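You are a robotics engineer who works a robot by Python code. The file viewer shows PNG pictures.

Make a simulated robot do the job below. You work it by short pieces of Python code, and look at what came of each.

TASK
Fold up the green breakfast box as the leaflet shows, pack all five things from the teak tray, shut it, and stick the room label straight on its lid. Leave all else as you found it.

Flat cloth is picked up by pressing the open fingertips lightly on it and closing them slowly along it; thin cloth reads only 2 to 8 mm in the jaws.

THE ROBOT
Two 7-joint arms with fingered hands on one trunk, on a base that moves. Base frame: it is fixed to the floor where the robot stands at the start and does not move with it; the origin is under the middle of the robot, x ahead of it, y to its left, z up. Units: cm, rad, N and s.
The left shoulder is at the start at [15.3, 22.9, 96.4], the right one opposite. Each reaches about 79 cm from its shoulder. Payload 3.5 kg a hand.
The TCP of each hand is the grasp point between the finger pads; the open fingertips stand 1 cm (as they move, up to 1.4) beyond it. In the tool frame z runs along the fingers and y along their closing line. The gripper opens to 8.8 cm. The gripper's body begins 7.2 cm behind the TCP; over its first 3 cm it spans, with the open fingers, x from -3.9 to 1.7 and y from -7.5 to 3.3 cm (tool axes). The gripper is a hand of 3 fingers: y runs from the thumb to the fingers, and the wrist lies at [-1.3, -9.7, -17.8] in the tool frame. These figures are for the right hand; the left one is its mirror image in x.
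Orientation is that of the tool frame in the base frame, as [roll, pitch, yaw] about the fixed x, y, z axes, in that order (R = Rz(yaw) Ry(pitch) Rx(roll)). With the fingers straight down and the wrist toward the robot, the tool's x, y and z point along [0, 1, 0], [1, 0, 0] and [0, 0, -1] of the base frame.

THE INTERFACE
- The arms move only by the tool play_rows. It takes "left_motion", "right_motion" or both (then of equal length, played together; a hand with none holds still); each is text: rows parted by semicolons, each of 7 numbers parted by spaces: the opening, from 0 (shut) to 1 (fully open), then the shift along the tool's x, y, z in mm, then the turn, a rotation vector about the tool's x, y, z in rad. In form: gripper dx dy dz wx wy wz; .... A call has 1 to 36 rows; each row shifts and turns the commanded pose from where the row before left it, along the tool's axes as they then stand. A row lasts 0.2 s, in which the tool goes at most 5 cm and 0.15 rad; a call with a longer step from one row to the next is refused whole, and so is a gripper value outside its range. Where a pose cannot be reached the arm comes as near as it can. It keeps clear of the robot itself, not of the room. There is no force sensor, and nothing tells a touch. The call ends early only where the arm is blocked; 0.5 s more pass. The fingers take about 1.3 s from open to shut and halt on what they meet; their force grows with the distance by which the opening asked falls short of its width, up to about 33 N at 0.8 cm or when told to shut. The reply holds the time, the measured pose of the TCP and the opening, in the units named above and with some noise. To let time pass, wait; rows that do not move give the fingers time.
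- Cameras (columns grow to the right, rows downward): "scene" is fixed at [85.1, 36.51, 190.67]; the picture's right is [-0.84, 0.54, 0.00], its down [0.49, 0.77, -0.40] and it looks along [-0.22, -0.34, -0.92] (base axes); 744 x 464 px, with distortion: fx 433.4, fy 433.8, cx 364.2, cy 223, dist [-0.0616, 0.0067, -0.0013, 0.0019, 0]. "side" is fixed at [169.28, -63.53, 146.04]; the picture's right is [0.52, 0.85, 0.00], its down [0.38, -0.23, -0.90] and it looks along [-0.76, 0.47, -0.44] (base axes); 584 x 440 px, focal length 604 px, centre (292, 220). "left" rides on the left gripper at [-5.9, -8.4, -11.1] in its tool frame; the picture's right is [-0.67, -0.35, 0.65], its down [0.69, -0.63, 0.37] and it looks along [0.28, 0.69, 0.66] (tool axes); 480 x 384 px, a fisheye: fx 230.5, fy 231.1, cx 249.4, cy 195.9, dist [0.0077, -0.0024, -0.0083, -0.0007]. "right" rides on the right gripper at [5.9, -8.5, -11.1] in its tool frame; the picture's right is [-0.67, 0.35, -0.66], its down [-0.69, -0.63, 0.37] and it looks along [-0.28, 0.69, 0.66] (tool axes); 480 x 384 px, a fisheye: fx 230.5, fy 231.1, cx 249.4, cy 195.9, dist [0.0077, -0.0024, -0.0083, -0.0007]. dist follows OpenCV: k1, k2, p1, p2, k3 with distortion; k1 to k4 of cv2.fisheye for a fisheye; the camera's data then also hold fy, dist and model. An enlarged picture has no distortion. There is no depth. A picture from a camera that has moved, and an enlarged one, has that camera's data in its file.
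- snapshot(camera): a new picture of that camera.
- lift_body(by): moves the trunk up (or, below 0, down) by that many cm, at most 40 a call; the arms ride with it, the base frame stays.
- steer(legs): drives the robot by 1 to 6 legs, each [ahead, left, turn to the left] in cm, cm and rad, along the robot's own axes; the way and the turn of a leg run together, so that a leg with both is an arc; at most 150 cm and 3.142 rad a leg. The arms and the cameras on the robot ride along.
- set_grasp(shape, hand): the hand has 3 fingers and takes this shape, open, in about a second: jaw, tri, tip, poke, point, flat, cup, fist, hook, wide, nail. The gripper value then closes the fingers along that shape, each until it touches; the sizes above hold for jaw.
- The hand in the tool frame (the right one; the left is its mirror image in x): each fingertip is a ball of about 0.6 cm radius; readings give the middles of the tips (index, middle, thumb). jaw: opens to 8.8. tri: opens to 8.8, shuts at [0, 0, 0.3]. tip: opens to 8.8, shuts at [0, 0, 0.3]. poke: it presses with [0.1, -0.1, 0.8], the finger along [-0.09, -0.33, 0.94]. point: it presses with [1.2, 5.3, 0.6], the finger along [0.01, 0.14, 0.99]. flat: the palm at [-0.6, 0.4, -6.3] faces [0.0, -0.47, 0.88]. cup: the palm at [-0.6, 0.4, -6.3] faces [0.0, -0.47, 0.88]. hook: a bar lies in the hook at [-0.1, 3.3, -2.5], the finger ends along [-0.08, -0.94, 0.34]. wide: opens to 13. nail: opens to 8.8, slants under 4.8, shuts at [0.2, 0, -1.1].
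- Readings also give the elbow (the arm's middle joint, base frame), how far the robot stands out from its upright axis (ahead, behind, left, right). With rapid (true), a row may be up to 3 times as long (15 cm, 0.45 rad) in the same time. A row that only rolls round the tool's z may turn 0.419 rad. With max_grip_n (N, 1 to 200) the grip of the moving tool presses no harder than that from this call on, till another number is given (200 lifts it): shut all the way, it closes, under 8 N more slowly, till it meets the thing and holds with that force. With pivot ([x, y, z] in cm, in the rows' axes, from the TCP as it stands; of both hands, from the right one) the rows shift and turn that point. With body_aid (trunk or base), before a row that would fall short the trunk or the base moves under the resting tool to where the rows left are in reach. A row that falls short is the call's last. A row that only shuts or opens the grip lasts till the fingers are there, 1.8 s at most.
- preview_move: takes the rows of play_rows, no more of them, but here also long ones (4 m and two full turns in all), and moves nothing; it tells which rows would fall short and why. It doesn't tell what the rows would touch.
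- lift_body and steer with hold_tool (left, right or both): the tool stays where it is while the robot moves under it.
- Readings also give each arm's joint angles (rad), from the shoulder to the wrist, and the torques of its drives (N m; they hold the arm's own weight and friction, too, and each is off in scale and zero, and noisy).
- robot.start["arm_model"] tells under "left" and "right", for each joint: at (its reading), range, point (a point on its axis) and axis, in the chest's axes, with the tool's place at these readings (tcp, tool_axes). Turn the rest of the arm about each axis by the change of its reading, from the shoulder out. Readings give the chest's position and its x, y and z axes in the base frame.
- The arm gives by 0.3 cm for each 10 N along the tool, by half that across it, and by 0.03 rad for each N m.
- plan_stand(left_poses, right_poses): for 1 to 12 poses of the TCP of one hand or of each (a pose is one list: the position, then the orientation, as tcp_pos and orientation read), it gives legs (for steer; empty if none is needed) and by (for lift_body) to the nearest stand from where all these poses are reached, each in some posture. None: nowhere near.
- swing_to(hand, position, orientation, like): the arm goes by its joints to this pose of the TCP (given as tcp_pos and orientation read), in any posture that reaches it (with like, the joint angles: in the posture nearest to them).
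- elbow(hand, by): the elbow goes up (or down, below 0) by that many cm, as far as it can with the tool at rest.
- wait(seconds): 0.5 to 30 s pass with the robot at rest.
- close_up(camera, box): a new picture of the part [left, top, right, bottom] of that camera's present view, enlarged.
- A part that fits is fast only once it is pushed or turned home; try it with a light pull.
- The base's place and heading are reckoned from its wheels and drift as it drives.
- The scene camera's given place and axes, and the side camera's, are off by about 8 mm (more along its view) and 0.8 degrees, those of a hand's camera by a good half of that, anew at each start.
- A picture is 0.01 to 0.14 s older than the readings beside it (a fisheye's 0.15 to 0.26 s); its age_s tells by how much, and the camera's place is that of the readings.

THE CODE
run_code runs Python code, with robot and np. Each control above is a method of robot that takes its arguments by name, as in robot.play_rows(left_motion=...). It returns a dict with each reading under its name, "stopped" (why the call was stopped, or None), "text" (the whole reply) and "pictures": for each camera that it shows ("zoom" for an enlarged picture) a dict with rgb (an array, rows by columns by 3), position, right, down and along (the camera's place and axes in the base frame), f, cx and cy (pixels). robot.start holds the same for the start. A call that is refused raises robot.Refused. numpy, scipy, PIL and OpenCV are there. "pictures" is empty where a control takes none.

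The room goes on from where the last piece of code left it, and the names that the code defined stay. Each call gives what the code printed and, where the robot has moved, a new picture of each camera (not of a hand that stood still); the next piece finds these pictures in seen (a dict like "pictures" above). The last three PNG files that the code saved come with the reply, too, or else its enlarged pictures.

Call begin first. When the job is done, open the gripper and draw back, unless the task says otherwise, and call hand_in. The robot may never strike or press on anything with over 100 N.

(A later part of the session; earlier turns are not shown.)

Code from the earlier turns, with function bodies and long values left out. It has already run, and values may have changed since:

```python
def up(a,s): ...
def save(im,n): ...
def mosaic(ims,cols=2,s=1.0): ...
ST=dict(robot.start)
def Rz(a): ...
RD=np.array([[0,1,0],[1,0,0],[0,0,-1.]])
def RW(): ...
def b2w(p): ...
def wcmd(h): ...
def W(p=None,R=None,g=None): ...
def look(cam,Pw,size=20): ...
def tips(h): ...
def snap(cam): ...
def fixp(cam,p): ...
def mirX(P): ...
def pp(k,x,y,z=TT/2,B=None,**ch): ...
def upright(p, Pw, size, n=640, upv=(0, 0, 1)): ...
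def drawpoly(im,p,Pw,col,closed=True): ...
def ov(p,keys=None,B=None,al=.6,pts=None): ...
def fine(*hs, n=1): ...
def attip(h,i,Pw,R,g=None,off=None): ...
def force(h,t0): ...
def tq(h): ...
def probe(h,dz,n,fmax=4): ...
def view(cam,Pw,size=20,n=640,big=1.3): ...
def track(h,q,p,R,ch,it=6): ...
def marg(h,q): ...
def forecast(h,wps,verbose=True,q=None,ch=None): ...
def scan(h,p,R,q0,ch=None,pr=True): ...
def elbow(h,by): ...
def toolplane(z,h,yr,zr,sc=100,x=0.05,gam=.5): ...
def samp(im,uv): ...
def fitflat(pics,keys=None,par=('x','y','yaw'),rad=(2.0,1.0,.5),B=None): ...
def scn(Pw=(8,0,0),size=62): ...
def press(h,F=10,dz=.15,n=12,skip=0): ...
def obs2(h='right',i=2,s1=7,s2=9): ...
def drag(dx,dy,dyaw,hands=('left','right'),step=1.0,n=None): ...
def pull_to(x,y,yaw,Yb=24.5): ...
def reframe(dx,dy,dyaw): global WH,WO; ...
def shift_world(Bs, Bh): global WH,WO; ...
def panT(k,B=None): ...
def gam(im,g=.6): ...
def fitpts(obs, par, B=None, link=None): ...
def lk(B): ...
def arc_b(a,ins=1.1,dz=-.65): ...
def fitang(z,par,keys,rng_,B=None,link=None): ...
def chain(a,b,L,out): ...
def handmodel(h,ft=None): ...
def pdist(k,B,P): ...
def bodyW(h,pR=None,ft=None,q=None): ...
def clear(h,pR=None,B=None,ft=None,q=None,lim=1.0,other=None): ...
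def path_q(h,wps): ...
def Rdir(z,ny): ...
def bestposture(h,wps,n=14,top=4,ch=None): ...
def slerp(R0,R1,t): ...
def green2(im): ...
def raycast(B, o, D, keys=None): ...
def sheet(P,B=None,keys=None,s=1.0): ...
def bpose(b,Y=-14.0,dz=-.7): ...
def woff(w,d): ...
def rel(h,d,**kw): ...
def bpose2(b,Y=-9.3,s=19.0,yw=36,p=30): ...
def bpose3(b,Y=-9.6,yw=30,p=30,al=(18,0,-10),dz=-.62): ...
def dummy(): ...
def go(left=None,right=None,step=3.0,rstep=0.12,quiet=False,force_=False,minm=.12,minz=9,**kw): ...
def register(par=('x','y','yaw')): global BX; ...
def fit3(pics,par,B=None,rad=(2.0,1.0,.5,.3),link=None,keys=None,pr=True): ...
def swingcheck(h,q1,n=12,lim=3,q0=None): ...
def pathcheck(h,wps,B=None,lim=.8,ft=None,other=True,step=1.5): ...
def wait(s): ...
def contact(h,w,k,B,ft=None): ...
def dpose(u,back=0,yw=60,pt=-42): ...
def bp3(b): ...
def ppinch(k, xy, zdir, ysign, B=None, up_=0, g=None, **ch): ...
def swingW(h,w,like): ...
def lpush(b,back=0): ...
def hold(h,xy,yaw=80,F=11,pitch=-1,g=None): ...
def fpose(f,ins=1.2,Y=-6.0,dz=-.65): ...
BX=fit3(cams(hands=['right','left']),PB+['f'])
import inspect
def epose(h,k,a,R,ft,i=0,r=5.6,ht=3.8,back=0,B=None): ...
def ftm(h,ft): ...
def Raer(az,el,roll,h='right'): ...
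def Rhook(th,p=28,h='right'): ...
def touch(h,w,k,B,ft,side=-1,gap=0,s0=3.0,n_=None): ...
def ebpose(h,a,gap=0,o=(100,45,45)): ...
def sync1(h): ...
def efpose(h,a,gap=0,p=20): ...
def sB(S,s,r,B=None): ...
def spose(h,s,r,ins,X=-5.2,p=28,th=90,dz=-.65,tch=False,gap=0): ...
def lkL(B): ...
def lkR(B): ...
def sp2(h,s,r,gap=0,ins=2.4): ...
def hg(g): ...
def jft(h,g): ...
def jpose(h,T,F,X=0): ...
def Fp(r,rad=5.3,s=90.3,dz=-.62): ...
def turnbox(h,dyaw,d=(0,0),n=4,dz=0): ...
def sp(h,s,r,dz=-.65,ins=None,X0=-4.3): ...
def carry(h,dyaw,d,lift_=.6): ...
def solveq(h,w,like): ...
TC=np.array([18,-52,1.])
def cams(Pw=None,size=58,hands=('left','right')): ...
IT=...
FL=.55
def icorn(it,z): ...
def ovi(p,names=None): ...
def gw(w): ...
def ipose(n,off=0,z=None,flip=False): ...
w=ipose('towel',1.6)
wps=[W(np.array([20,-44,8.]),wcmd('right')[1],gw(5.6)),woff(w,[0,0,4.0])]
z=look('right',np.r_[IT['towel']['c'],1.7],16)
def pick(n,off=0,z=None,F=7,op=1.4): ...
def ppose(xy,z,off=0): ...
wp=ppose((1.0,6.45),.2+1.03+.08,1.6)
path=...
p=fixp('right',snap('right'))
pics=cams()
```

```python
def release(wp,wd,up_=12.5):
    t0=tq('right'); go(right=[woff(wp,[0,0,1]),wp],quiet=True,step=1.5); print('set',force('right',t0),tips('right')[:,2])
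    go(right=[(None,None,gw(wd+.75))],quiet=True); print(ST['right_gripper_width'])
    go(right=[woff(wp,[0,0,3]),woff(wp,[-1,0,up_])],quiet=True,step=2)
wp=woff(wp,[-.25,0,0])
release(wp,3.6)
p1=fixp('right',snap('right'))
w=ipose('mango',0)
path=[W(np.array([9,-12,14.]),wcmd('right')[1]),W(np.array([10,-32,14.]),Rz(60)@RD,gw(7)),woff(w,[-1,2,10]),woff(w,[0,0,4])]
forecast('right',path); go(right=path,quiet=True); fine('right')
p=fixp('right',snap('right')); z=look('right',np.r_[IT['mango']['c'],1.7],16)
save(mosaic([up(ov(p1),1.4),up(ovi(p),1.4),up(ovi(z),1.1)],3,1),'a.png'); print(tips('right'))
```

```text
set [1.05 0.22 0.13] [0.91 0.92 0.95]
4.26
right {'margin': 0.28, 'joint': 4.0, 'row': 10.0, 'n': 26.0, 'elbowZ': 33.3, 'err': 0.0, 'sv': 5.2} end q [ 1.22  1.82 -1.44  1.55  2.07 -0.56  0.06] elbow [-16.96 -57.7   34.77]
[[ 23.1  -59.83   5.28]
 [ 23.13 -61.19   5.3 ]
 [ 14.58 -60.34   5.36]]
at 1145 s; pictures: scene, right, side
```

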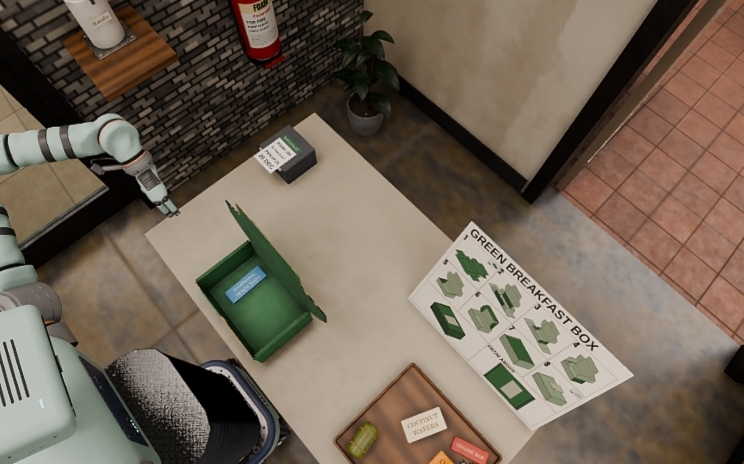

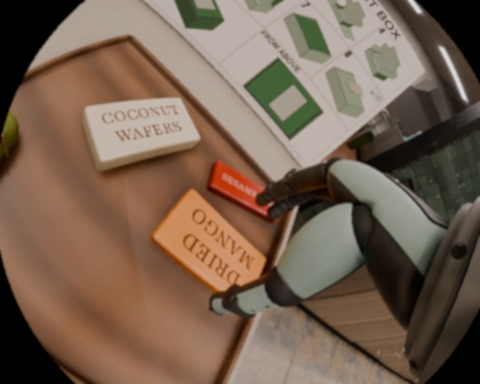

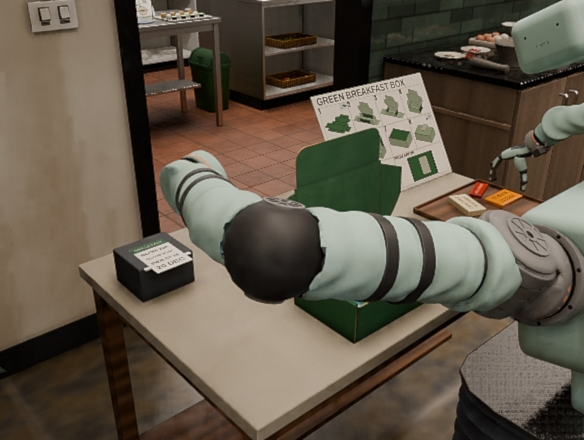

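```python
save(mosaic([up(ov(p1),1.2),up(ovi(p),1.2),up(ovi(z),1.0)],3,1),'a.png')
```

```text
at 1145 s; pictures: a.png
```

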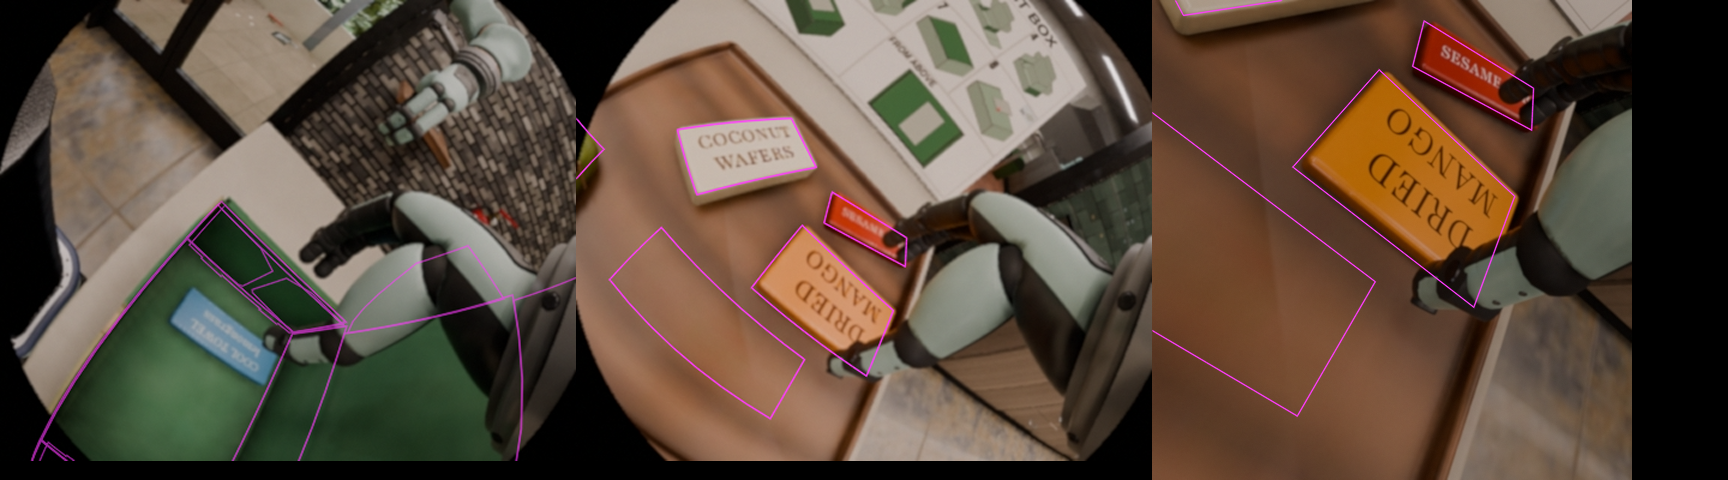

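```python
IT['mango'].update(c=(19.1,-60.33),Wd=5.3)
def tobox(wp,zc=14.):
    c=wcmd('right'); path=[W(np.r_[c[0][:2]+[-1,2],zc],c[1]),W(np.array([9,-30,zc]),slerp(c[1],RW().T@wp[1],.66)),W(np.array([9,min(-10,b2w(wp[0])[1]),zc]),RW().T@wp[1])]
    go(right=path,quiet=True)
    if b2w(ST['right_elbow'])[2]<29: elbow('right',6)
    pw=b2w(wp[0]); path=[woff(wp,[-1,0,zc-pw[2]]),woff(wp,[0,0,10-pw[2]])]
    pathcheck('right',path+[woff(wp,[0,0,.8])],lim=.8); go(right=path,quiet=True); fine('right')
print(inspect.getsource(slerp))
pick('mango',0.15,op=1.3)
wd=ST['right_gripper_width']
wp=woff(ppose((1.0,0.0),.2+1.03+.08,0.15),[-.25,0,0])
tobox(wp)
p1=fixp('right',snap('right'))
assert ST['right_gripper_width']>wd-.5
release(wp,wd+.2)
p2=fixp('right',snap('right'))
w=ipose('leaf',0,z=FL+1.85)
path=[W(np.array([9,-12,14.]),wcmd('right')[1]),W(np.array([9,-32,14.]),wcmd('right')[1],gw(5.7)),woff(w,[0,0,5])]
forecast('right',path); go(right=path,quiet=True); fine('right')
p=fixp('right',snap('right')); z=look('scene',np.r_[IT['leaf']['c'],1.7],24)
save(mosaic([up(ov(p1),1.2),up(ov(p2),1.2),up(ovi(p),1.2),ovi(z)],2,1),'a.png'); print(tips('right'))
```

```text
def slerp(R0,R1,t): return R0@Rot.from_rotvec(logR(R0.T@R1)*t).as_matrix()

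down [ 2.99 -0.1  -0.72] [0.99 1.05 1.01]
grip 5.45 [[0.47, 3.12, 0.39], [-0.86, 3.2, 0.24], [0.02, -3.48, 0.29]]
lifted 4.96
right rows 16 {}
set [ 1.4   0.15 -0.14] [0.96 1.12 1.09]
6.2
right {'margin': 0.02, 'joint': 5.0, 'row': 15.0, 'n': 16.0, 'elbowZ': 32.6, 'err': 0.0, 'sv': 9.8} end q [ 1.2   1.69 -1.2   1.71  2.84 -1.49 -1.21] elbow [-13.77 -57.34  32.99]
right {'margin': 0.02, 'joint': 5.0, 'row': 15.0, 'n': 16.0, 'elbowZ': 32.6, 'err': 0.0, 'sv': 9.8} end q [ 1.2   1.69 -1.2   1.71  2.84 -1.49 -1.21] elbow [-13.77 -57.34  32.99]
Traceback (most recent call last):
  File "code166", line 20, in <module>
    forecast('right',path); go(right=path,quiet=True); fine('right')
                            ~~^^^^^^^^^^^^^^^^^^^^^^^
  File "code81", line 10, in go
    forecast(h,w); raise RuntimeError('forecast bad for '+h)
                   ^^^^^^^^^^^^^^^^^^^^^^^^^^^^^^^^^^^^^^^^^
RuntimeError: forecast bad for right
at 1163 s; pictures: scene, right, side
```

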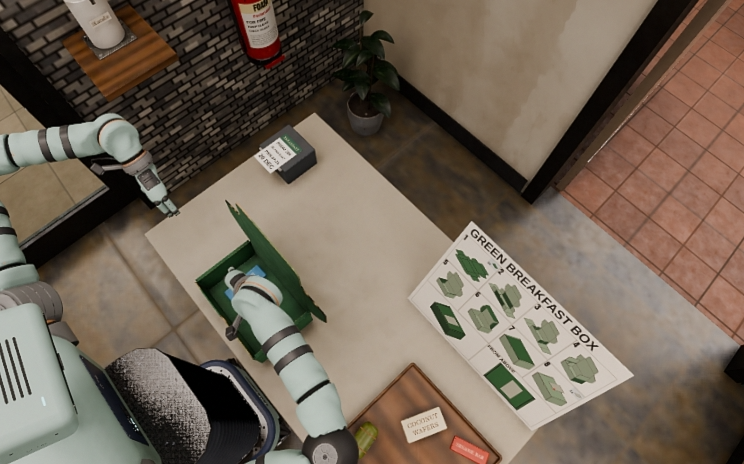

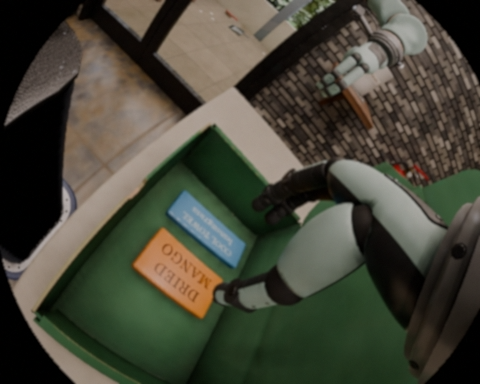

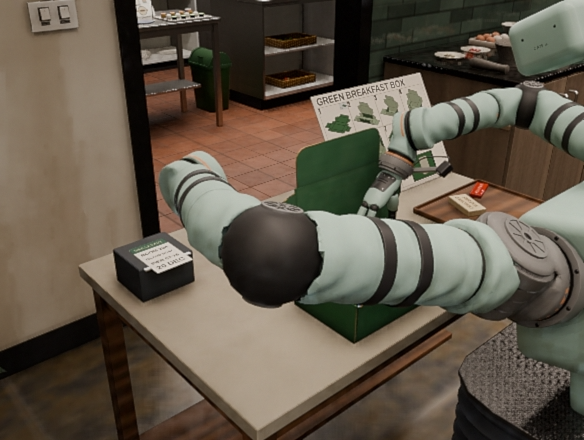

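```python
w=ipose('leaf',0,z=FL+1.85); wpl=woff(ppose((1.0,-6.5),.2+1.85+.08,0),[-.25,0,0])
path=[W(np.array([7,-34,16.]),Rz(95)@RD),woff(w,[0,0,5]),w,woff(w,[0,0,11]),woff(wpl,[-1,0,12]),wpl]
rs_=bestposture('right',path)
print(ST['right_joint angles'])
dummy()
```

```text
start [ 1.99  1.81 -1.79  2.05 -1.07  1.33  1.49] end [ 1.91  0.88 -1.92  1.88 -1.18  0.45  2.44] margin 0.46 elbowZ 35 sv 5.9
  start [ 1.11  1.77 -0.82  2.04 -1.16  1.44  1.55] end [ 1.32  0.86 -1.16  1.88 -1.89  1.09  2.47] margin 0.47 elbowZ 21 sv 9.0
  start [ 1.55  1.81 -1.31  2.05 -1.11  1.37  1.51] end [ 1.59  0.92 -1.51  1.89 -1.61  0.78  2.54] margin 0.45 elbowZ 28 sv 7.4
  start [ 0.67  1.57 -0.22  2.01 -1.43  1.67  1.62] end [ 1.09  0.72 -0.85  1.87 -2.15  1.41  2.33] margin 0.50 elbowZ 15 sv 7.1
[1.773, 0.822, -1.306, 1.887, 2.056, -1.038, 0.115]
at 1163 s; pictures: a.png
```

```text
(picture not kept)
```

```python
go(right=[W(np.array([8,-12,16.]),wcmd('right')[1]),W(np.array([7,-36,20.]),Rz(60)@RD,gw(5.7))],quiet=True)
wv=W(np.array([7,-38,19.]),Rz(95)@RD); q1=solveq('right',wv,[1.9,1.8,-1.7,2.05,-1.07,1.33,1.49]); swingcheck('right',q1,lim=6)
dummy()
```

```text
q [ 1.94  1.87 -1.68  1.95 -1.11  1.54  1.35] margin (np.float64(0.5600311180484376), 4) err 0.00 elbow [-17.94 -57.16  38.27] sv 11.9
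swing tcp range [  6.61 -39.96  19.  ] [ 22.96 -29.69  34.89] {}
at 1166 s; pictures: scene, right, side, a.png
```

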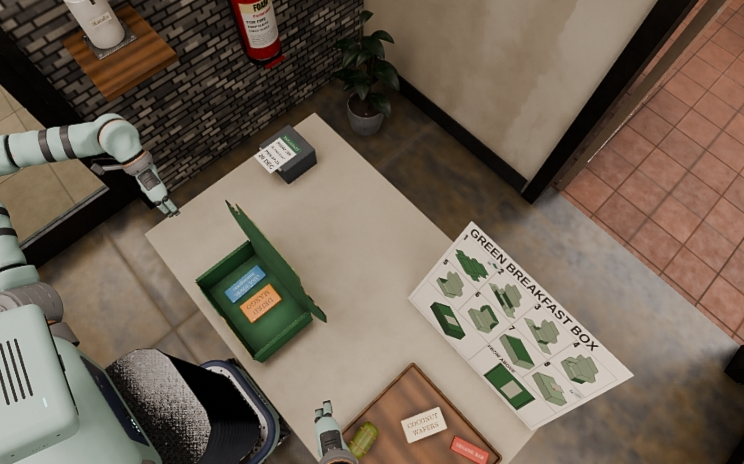

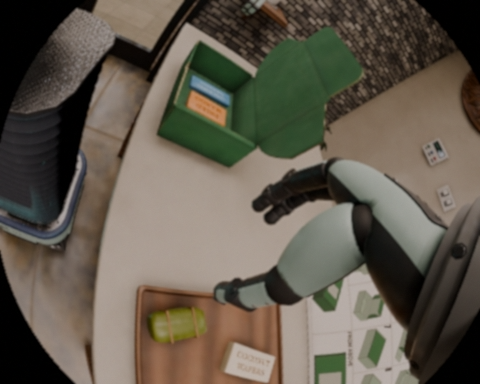

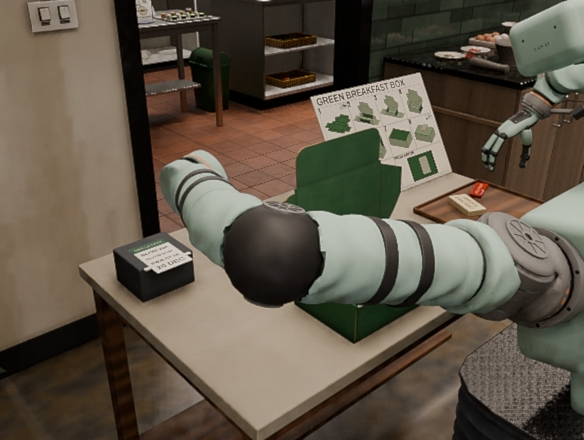

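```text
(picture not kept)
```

```python
z0=look('scene',np.r_[IT['leaf']['c'],1.7],24)
swingW('right',wv,list(q1))
go(right=[woff(w,[0,0,5])],quiet=True); fine('right')
p=fixp('right',snap('right')); z=look('right',np.r_[IT['leaf']['c'],2],16)
save(mosaic([up(ovi(p),1.2),ovi(z),ovi(z0)],2,1),'a.png'); print(tips('right'))
```

```text
right swing None [  7.01 -38.03  19.05] [ 1.74  1.88 -1.46  1.97 -1.11  1.55  1.36] elbow [-18.07 -57.29  38.21]
[[  9.32 -38.89   6.8 ]
 [ 10.69 -38.7    6.83]
 [ 11.   -45.84   6.93]]
at 1172 s; pictures: scene, right, side, a.png
```

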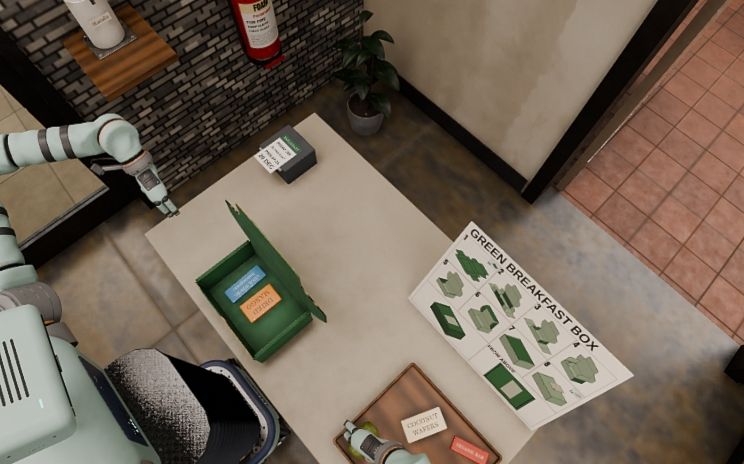

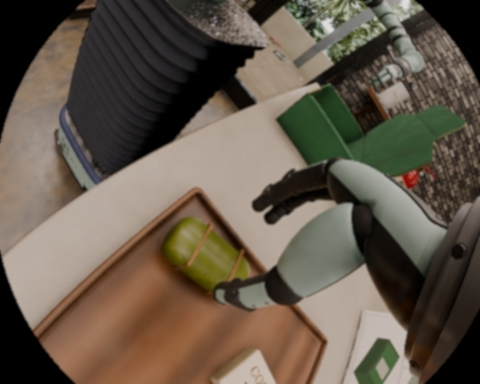

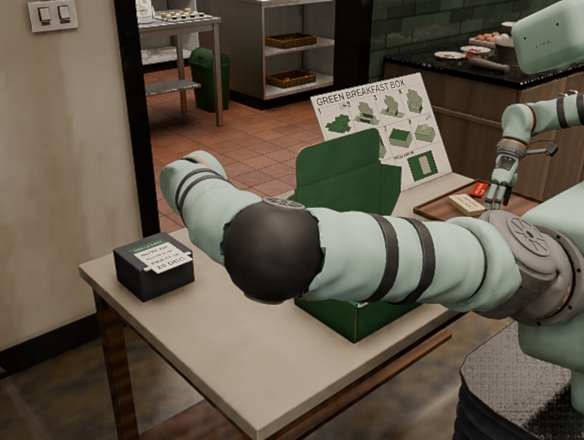

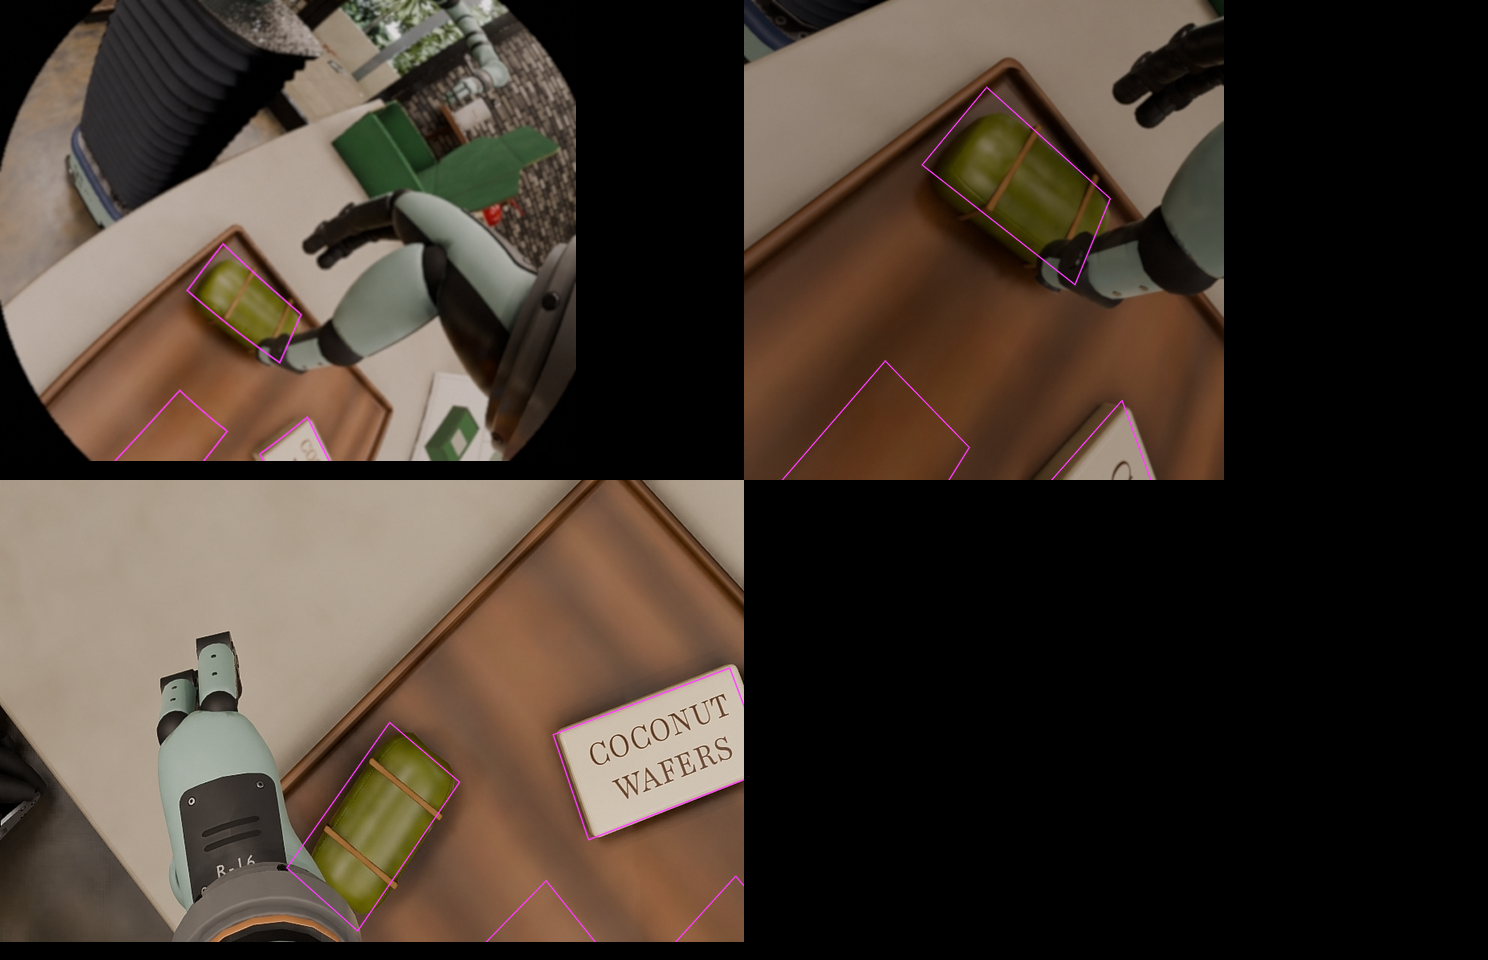

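```python
IT['leaf'].update(c=(10.7,-42.5),Wd=4.1)
def tobox(wp,zc=14.):
    c=wcmd('right'); path=[W(np.r_[c[0][:2]+[-1,2],zc],c[1]),W(np.array([9,-30,zc]),slerp(c[1],RW().T@wp[1],.66)),W(np.array([9,min(-10,b2w(wp[0])[1]),zc]),RW().T@wp[1])]
    go(right=path,quiet=True)
    pw=b2w(wp[0]); path=[woff(wp,[-1,0,zc-pw[2]]),woff(wp,[0,0,11-pw[2]])]
    forecast('right',path+[wp]); pathcheck('right',path+[woff(wp,[0,0,.8])],lim=.8); go(right=path,quiet=True); fine('right')
pick('leaf',0.1,z=FL+1.8,op=1.0,F=6)
wd=ST['right_gripper_width']
wp=woff(ppose((1.0,-6.3),.2+1.8+.08,0.1),[-.25,0,0])
tobox(wp)
p1=fixp('right',snap('right')); print(ST['right_gripper_width'])
save(up(ov(p1),1.5),'a.png')
```

```text
down [ 0.34  0.69 -0.36] [2.1  2.04 2.26]
grip 3.42 [[0.52, 2.08, 0.3], [-0.93, 2.11, 0.34], [0.0, -2.62, 0.31]]
lifted 3.3
right {'margin': 0.45, 'joint': 7.0, 'row': 0.0, 'n': 7.0, 'elbowZ': 30.3, 'err': 0.0, 'sv': 6.7} end q [ 1.67  0.91 -1.63  1.87 -1.53  0.68  2.54] elbow [  4.3  -42.18  30.34]
right rows 12 {'thb-pR': (0.7, 10), 'thb-iR': (0.7, 10)}
3.24
at 1183 s; pictures: scene, right, side, a.png
```

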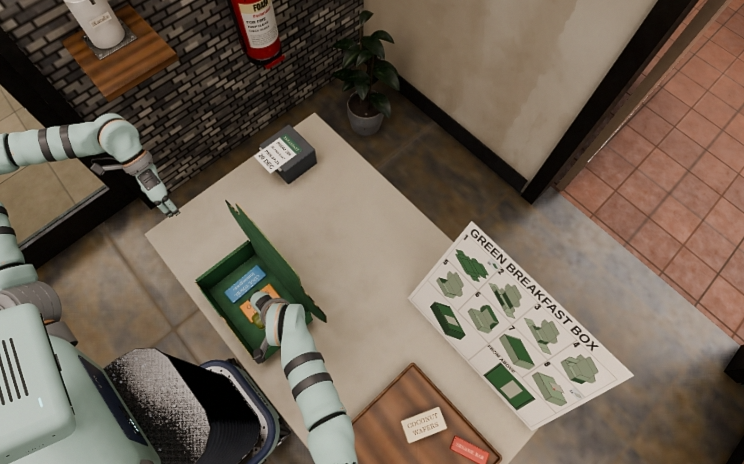

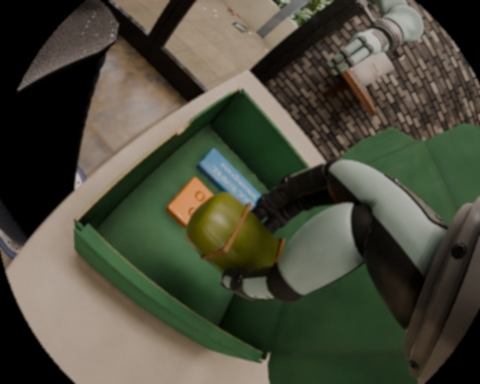

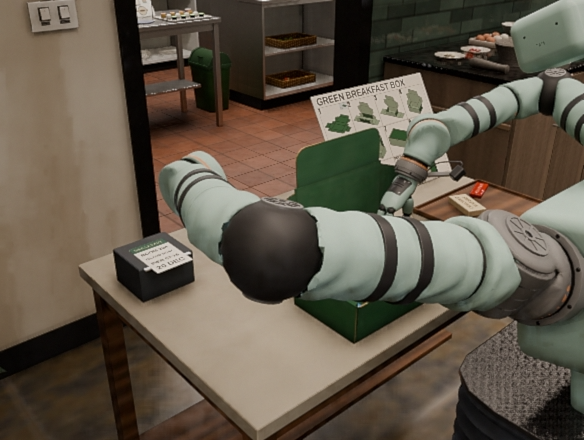

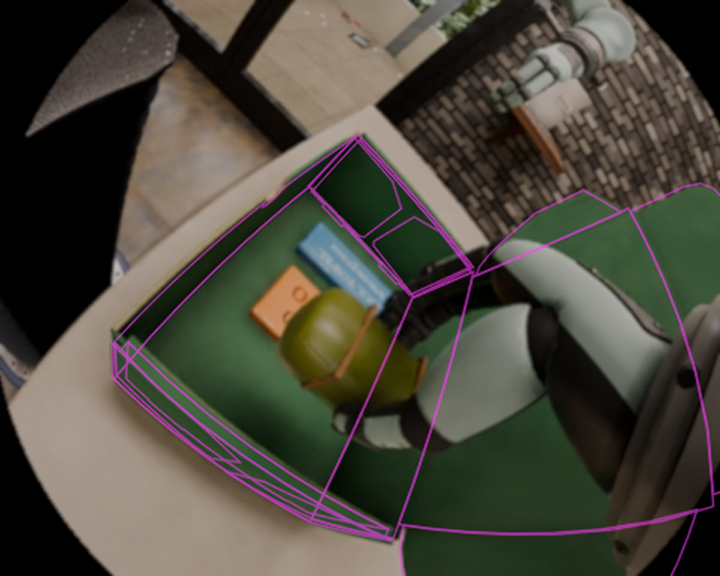

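```python
release(wp,3.6)
p2=fixp('right',snap('right'))
IT['wafers']['c']=(23.05,-49.4)
w=ipose('wafers',0.15,z=FL+1.15)
path=[W(np.array([9,-14,14.]),wcmd('right')[1]),W(np.array([10,-32,14.]),wcmd('right')[1],gw(6.2)),woff(w,[-1,1,9]),woff(w,[0,0,4.5])]
forecast('right',path); go(right=path,quiet=True); fine('right')
p=fixp('right',snap('right')); z=look('right',np.r_[IT['wafers']['c'],2],16); z2=look('scene',pp('base',0,0,2),30)
save(mosaic([up(ov(p2),1.2),z2['rgb'],up(ovi(p),1.2),ovi(z)],2,1),'a.png'); print(tips('right'))
```

```text
set [1.18 0.34 0.83] [1.81 1.76 1.77]
4.42
right {'margin': 0.36, 'joint': 4.0, 'row': 3.0, 'n': 19.0, 'elbowZ': 31.8, 'err': 0.0, 'sv': 7.4} end q [ 1.45  1.46 -1.55  1.15 -0.95  1.31  1.3 ] elbow [ -7.13 -54.59  31.84]
[[ 23.98 -45.72   5.98]
 [ 25.22 -46.23   5.89]
 [ 21.29 -52.91   5.94]]
at 1193 s; pictures: scene, right, side, a.png
```

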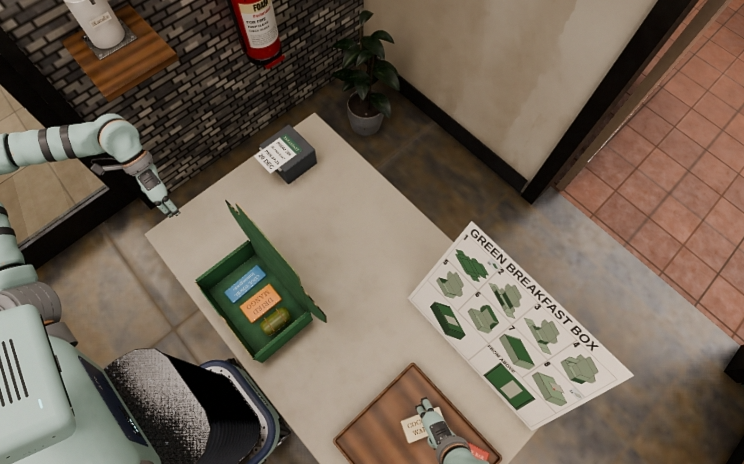

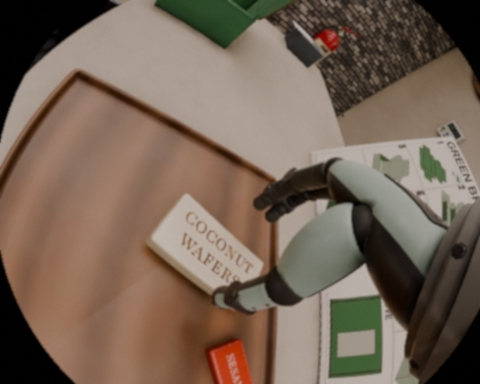

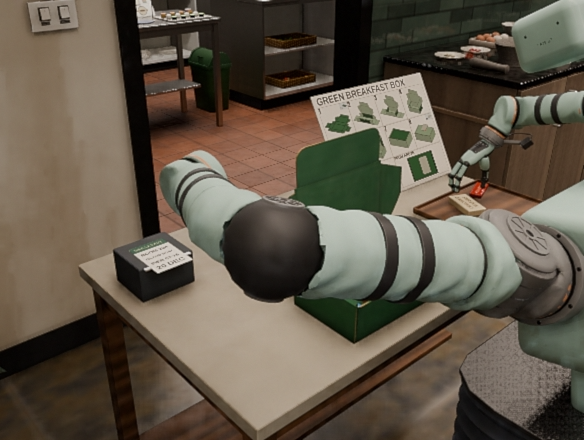

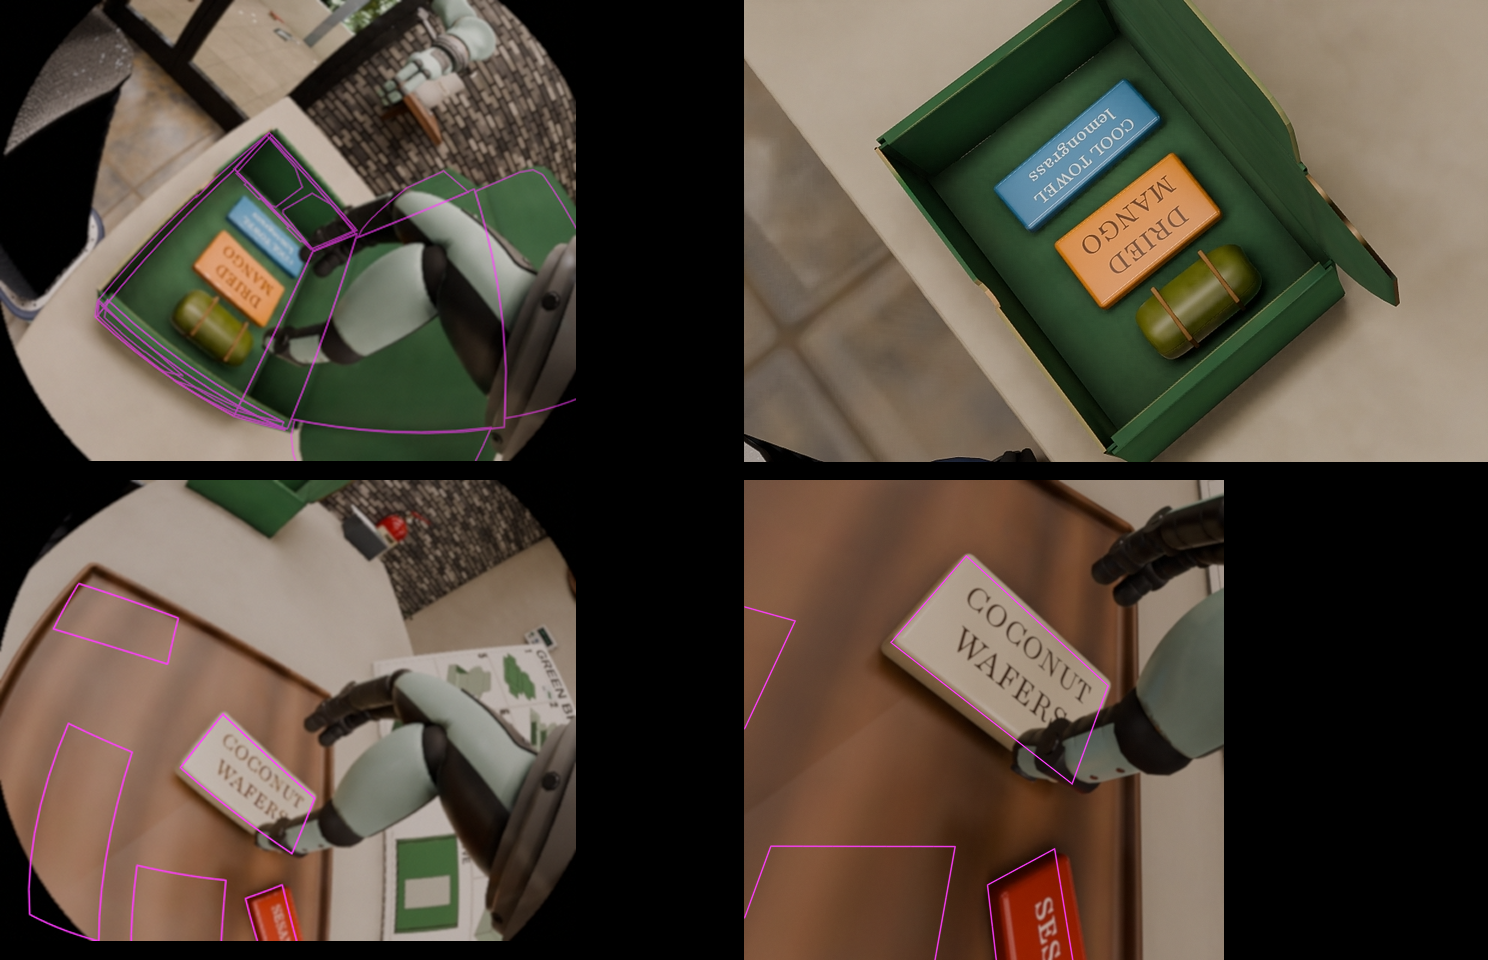

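```python
def release2(wp,wd,up_=12.5,F=1.8):
    go(right=[woff(wp,[0,0,1.5]),woff(wp,[0,0,.4])],quiet=True,step=1.5); t0=tq('right'); z=.4
    for i in range(6):
        z-=.12; go(right=[woff(wp,[0,0,z])],quiet=True); f=force('right',t0); print(round(z,2),f)
        if f[2]>F: break
    go(right=[(None,None,gw(wd+.75))],quiet=True); print(ST['right_gripper_width'])
    go(right=[woff(wp,[0,0,3]),woff(wp,[-1,0,up_])],quiet=True,step=2)
pick('wafers',0.15,z=FL+1.15,op=1.3,F=6)
wd=ST['right_gripper_width']
wp=woff(ppose((1.0,0.25),.2+1.35+1.15,0.15),[-.25,0,0])
tobox(wp)
assert ST['right_gripper_width']>wd-.5
release2(wp,wd+.2,11.5)
p2=fixp('right',snap('right'))
IT['sesame']['c']=(26.45,-60.35)
w=ipose('sesame',0.15)
path=[W(np.array([9,-14,14.]),wcmd('right')[1]),W(np.array([10,-32,14.]),wcmd('right')[1],gw(4.2)),woff(w,[-2,2,9]),woff(w,[0,0,4.0])]
forecast('right',path+[w]); save(up(ov(p2),1.5),'a.png')
```

```text
down [ 0.82  1.09 -1.32] [1.36 1.28 1.28]
grip 4.54 [[0.49, 2.77, 0.33], [-0.87, 2.71, 0.28], [0.0, -3.17, 0.21]]
lifted 4.43
right {'margin': 0.31, 'joint': 7.0, 'row': 8.0, 'n': 9.0, 'elbowZ': 30.4, 'err': 0.0, 'sv': 6.6} end q [ 1.73  0.72 -1.62  1.77 -1.58  0.68  2.69] elbow [  6.47 -36.58  30.35]
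right rows 15 {}
0.28 [ 0.13  0.95 -0.23]
0.16 [-0.13 -0.33  0.6 ]
0.04 [-0.14 -0.27  0.77]
-0.08 [ 0.03 -0.49  1.45]
-0.2 [1.58 1.55 1.97]
5.56
right {'margin': 0.35, 'joint': 7.0, 'row': 0.0, 'n': 27.0, 'elbowZ': 29.1, 'err': 0.0, 'sv': 5.9} end q [ 1.31  1.43 -1.55  0.94 -0.83  0.84  1.96] elbow [ -7.45 -54.83  29.07]
at 1213 s; pictures: scene, right, side, a.png
```

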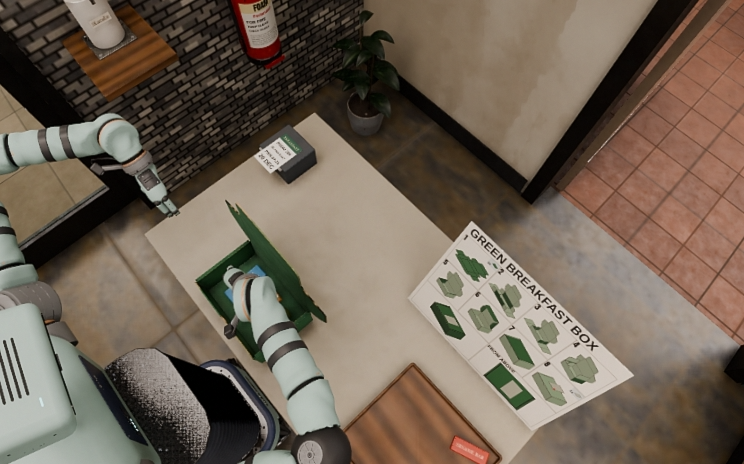

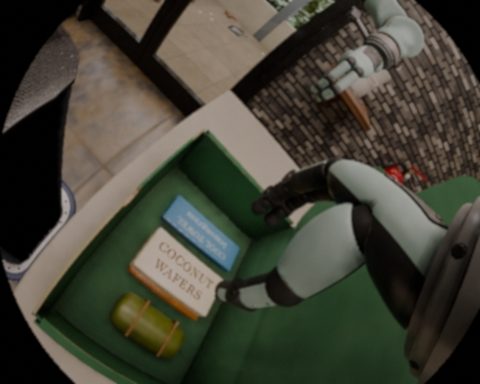

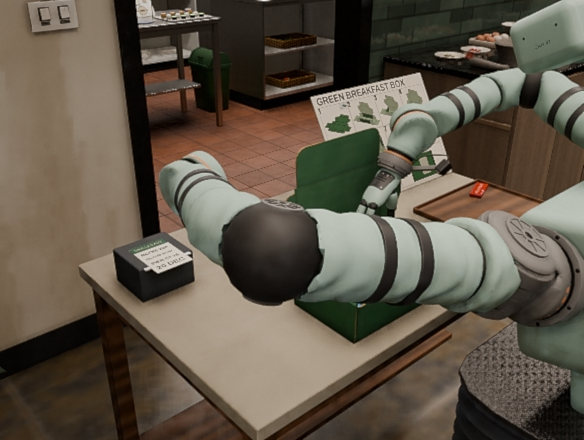

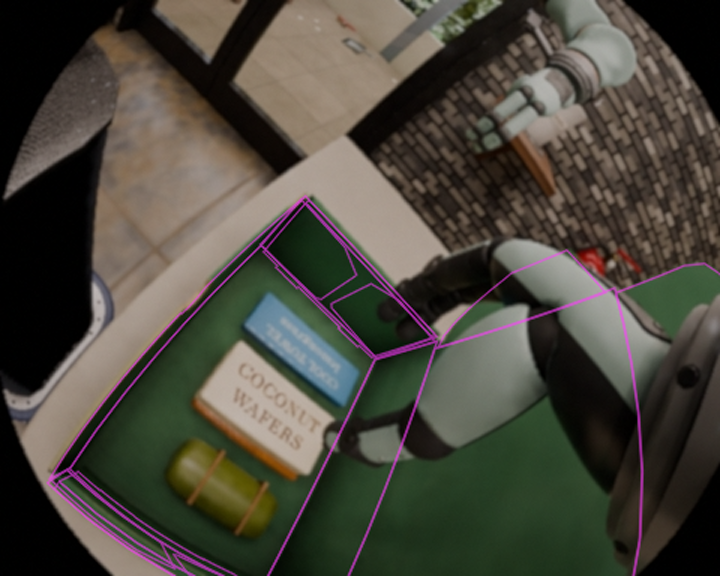

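```python
go(right=path,quiet=True); fine('right')
p=fixp('right',snap('right')); z=look('right',np.r_[IT['sesame']['c'],2],14)
save(mosaic([up(ovi(p,['sesame']),1.2),ovi(z,['sesame'])],2,1),'a.png'); print(tips('right'))
```

```text
[[ 28.53 -58.89   5.05]
 [ 29.02 -60.16   5.15]
 [ 23.58 -61.19   5.21]]
at 1219 s; pictures: scene, right, side, a.png
```

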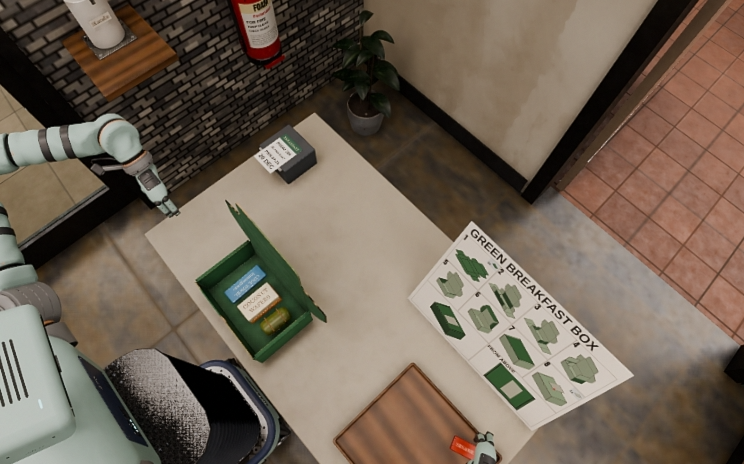

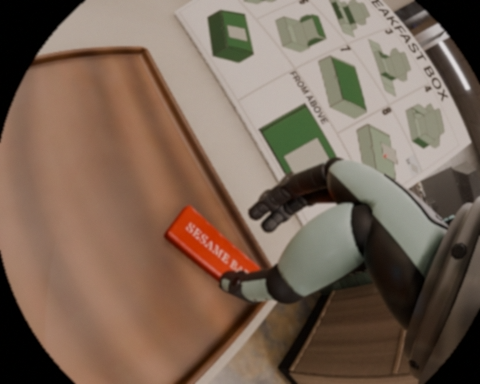

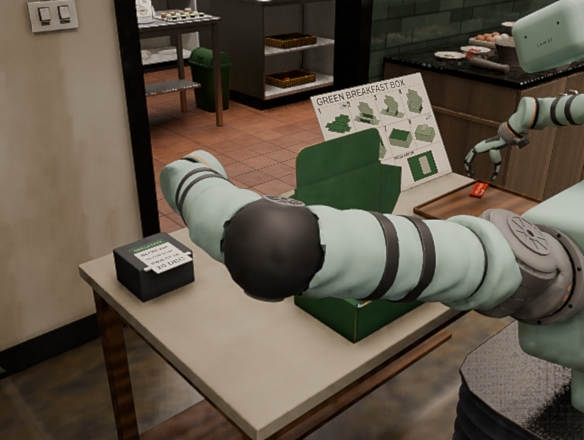

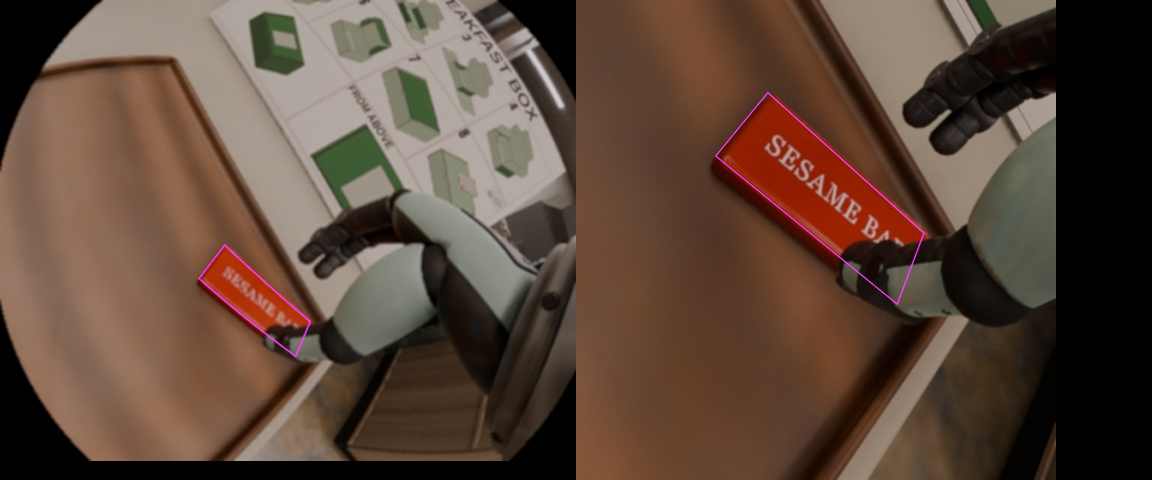

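```python
pick('sesame',0.3,z=FL+1.08,op=1.1,F=6)
wd=ST['right_gripper_width']
wp=woff(ppose((1.0,6.5),.2+1.2+1.08,0.3),[-.25,0,0])
c=wcmd('right'); go(right=[W(np.r_[c[0][:2]+[-2,3],14],c[1]),W(np.array([10,-32,14.]),Rz(80)@RD),W(np.array([9,-12,14.]),RW().T@wp[1])],quiet=True)
elbow('right',5)
path=[woff(wp,[-1,0,11.5]),woff(wp,[0,0,8.5])]
forecast('right',path+[wp]); pathcheck('right',path+[wp],lim=.8)
go(right=path,quiet=True); fine('right')
assert ST['right_gripper_width']>wd-.5
release2(wp,wd+.2,11.5)
go(right=[W(np.array([8,-14,15.]),wcmd('right')[1]),W(np.array([6,-28,17.]),wcmd('right')[1])],quiet=True)
pics=cams(); Bt=fit3(pics,['x','y','yaw','b','f'])
z2=look('scene',pp('base',0,0,2),30); z3=look('scene',TC,40)
save(mosaic([z2['rgb'],z3['rgb']],2,1),'a.png')
```

```text
down [ 1.24  0.6  -1.22] [1.1  1.2  1.26]
grip 2.88 [[0.52, 1.85, 0.34], [-0.92, 2.0, 0.26], [-0.05, -2.09, 0.31]]
lifted 2.8
right elbow [ -0.91 -45.87  42.11] [ 2.14  1.18 -1.85  2.14 -1.13  0.67  2.43] []
right {'margin': 0.31, 'joint': 7.0, 'row': 10.0, 'n': 11.0, 'elbowZ': 35.3, 'err': 0.0, 'sv': 5.7} end q [ 2.    0.49 -1.89  1.63 -1.18  0.42  2.69] elbow [  7.26 -27.96  35.34]
right rows 21 {'idx-pL': (0.7, 18), 'idx-iL': (0.7, 18)}
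0.28 [ 0.28  0.95 -1.5 ]
0.16 [ 0.21  0.16 -0.25]
0.04 [ 0.25  1.12 -1.24]
-0.08 [0.14 0.91 0.18]
-0.2 [0.06 0.44 1.68]
-0.32 [0.98 0.11 2.97]
3.73
x=12.17 y=-1.10 yaw=-0.5(0.1) b=87.2(0.1) f=87.6(0.3) | n [111, 89, 86, 108] med 0.136
at 1243 s; pictures: scene, right, side, a.png
```

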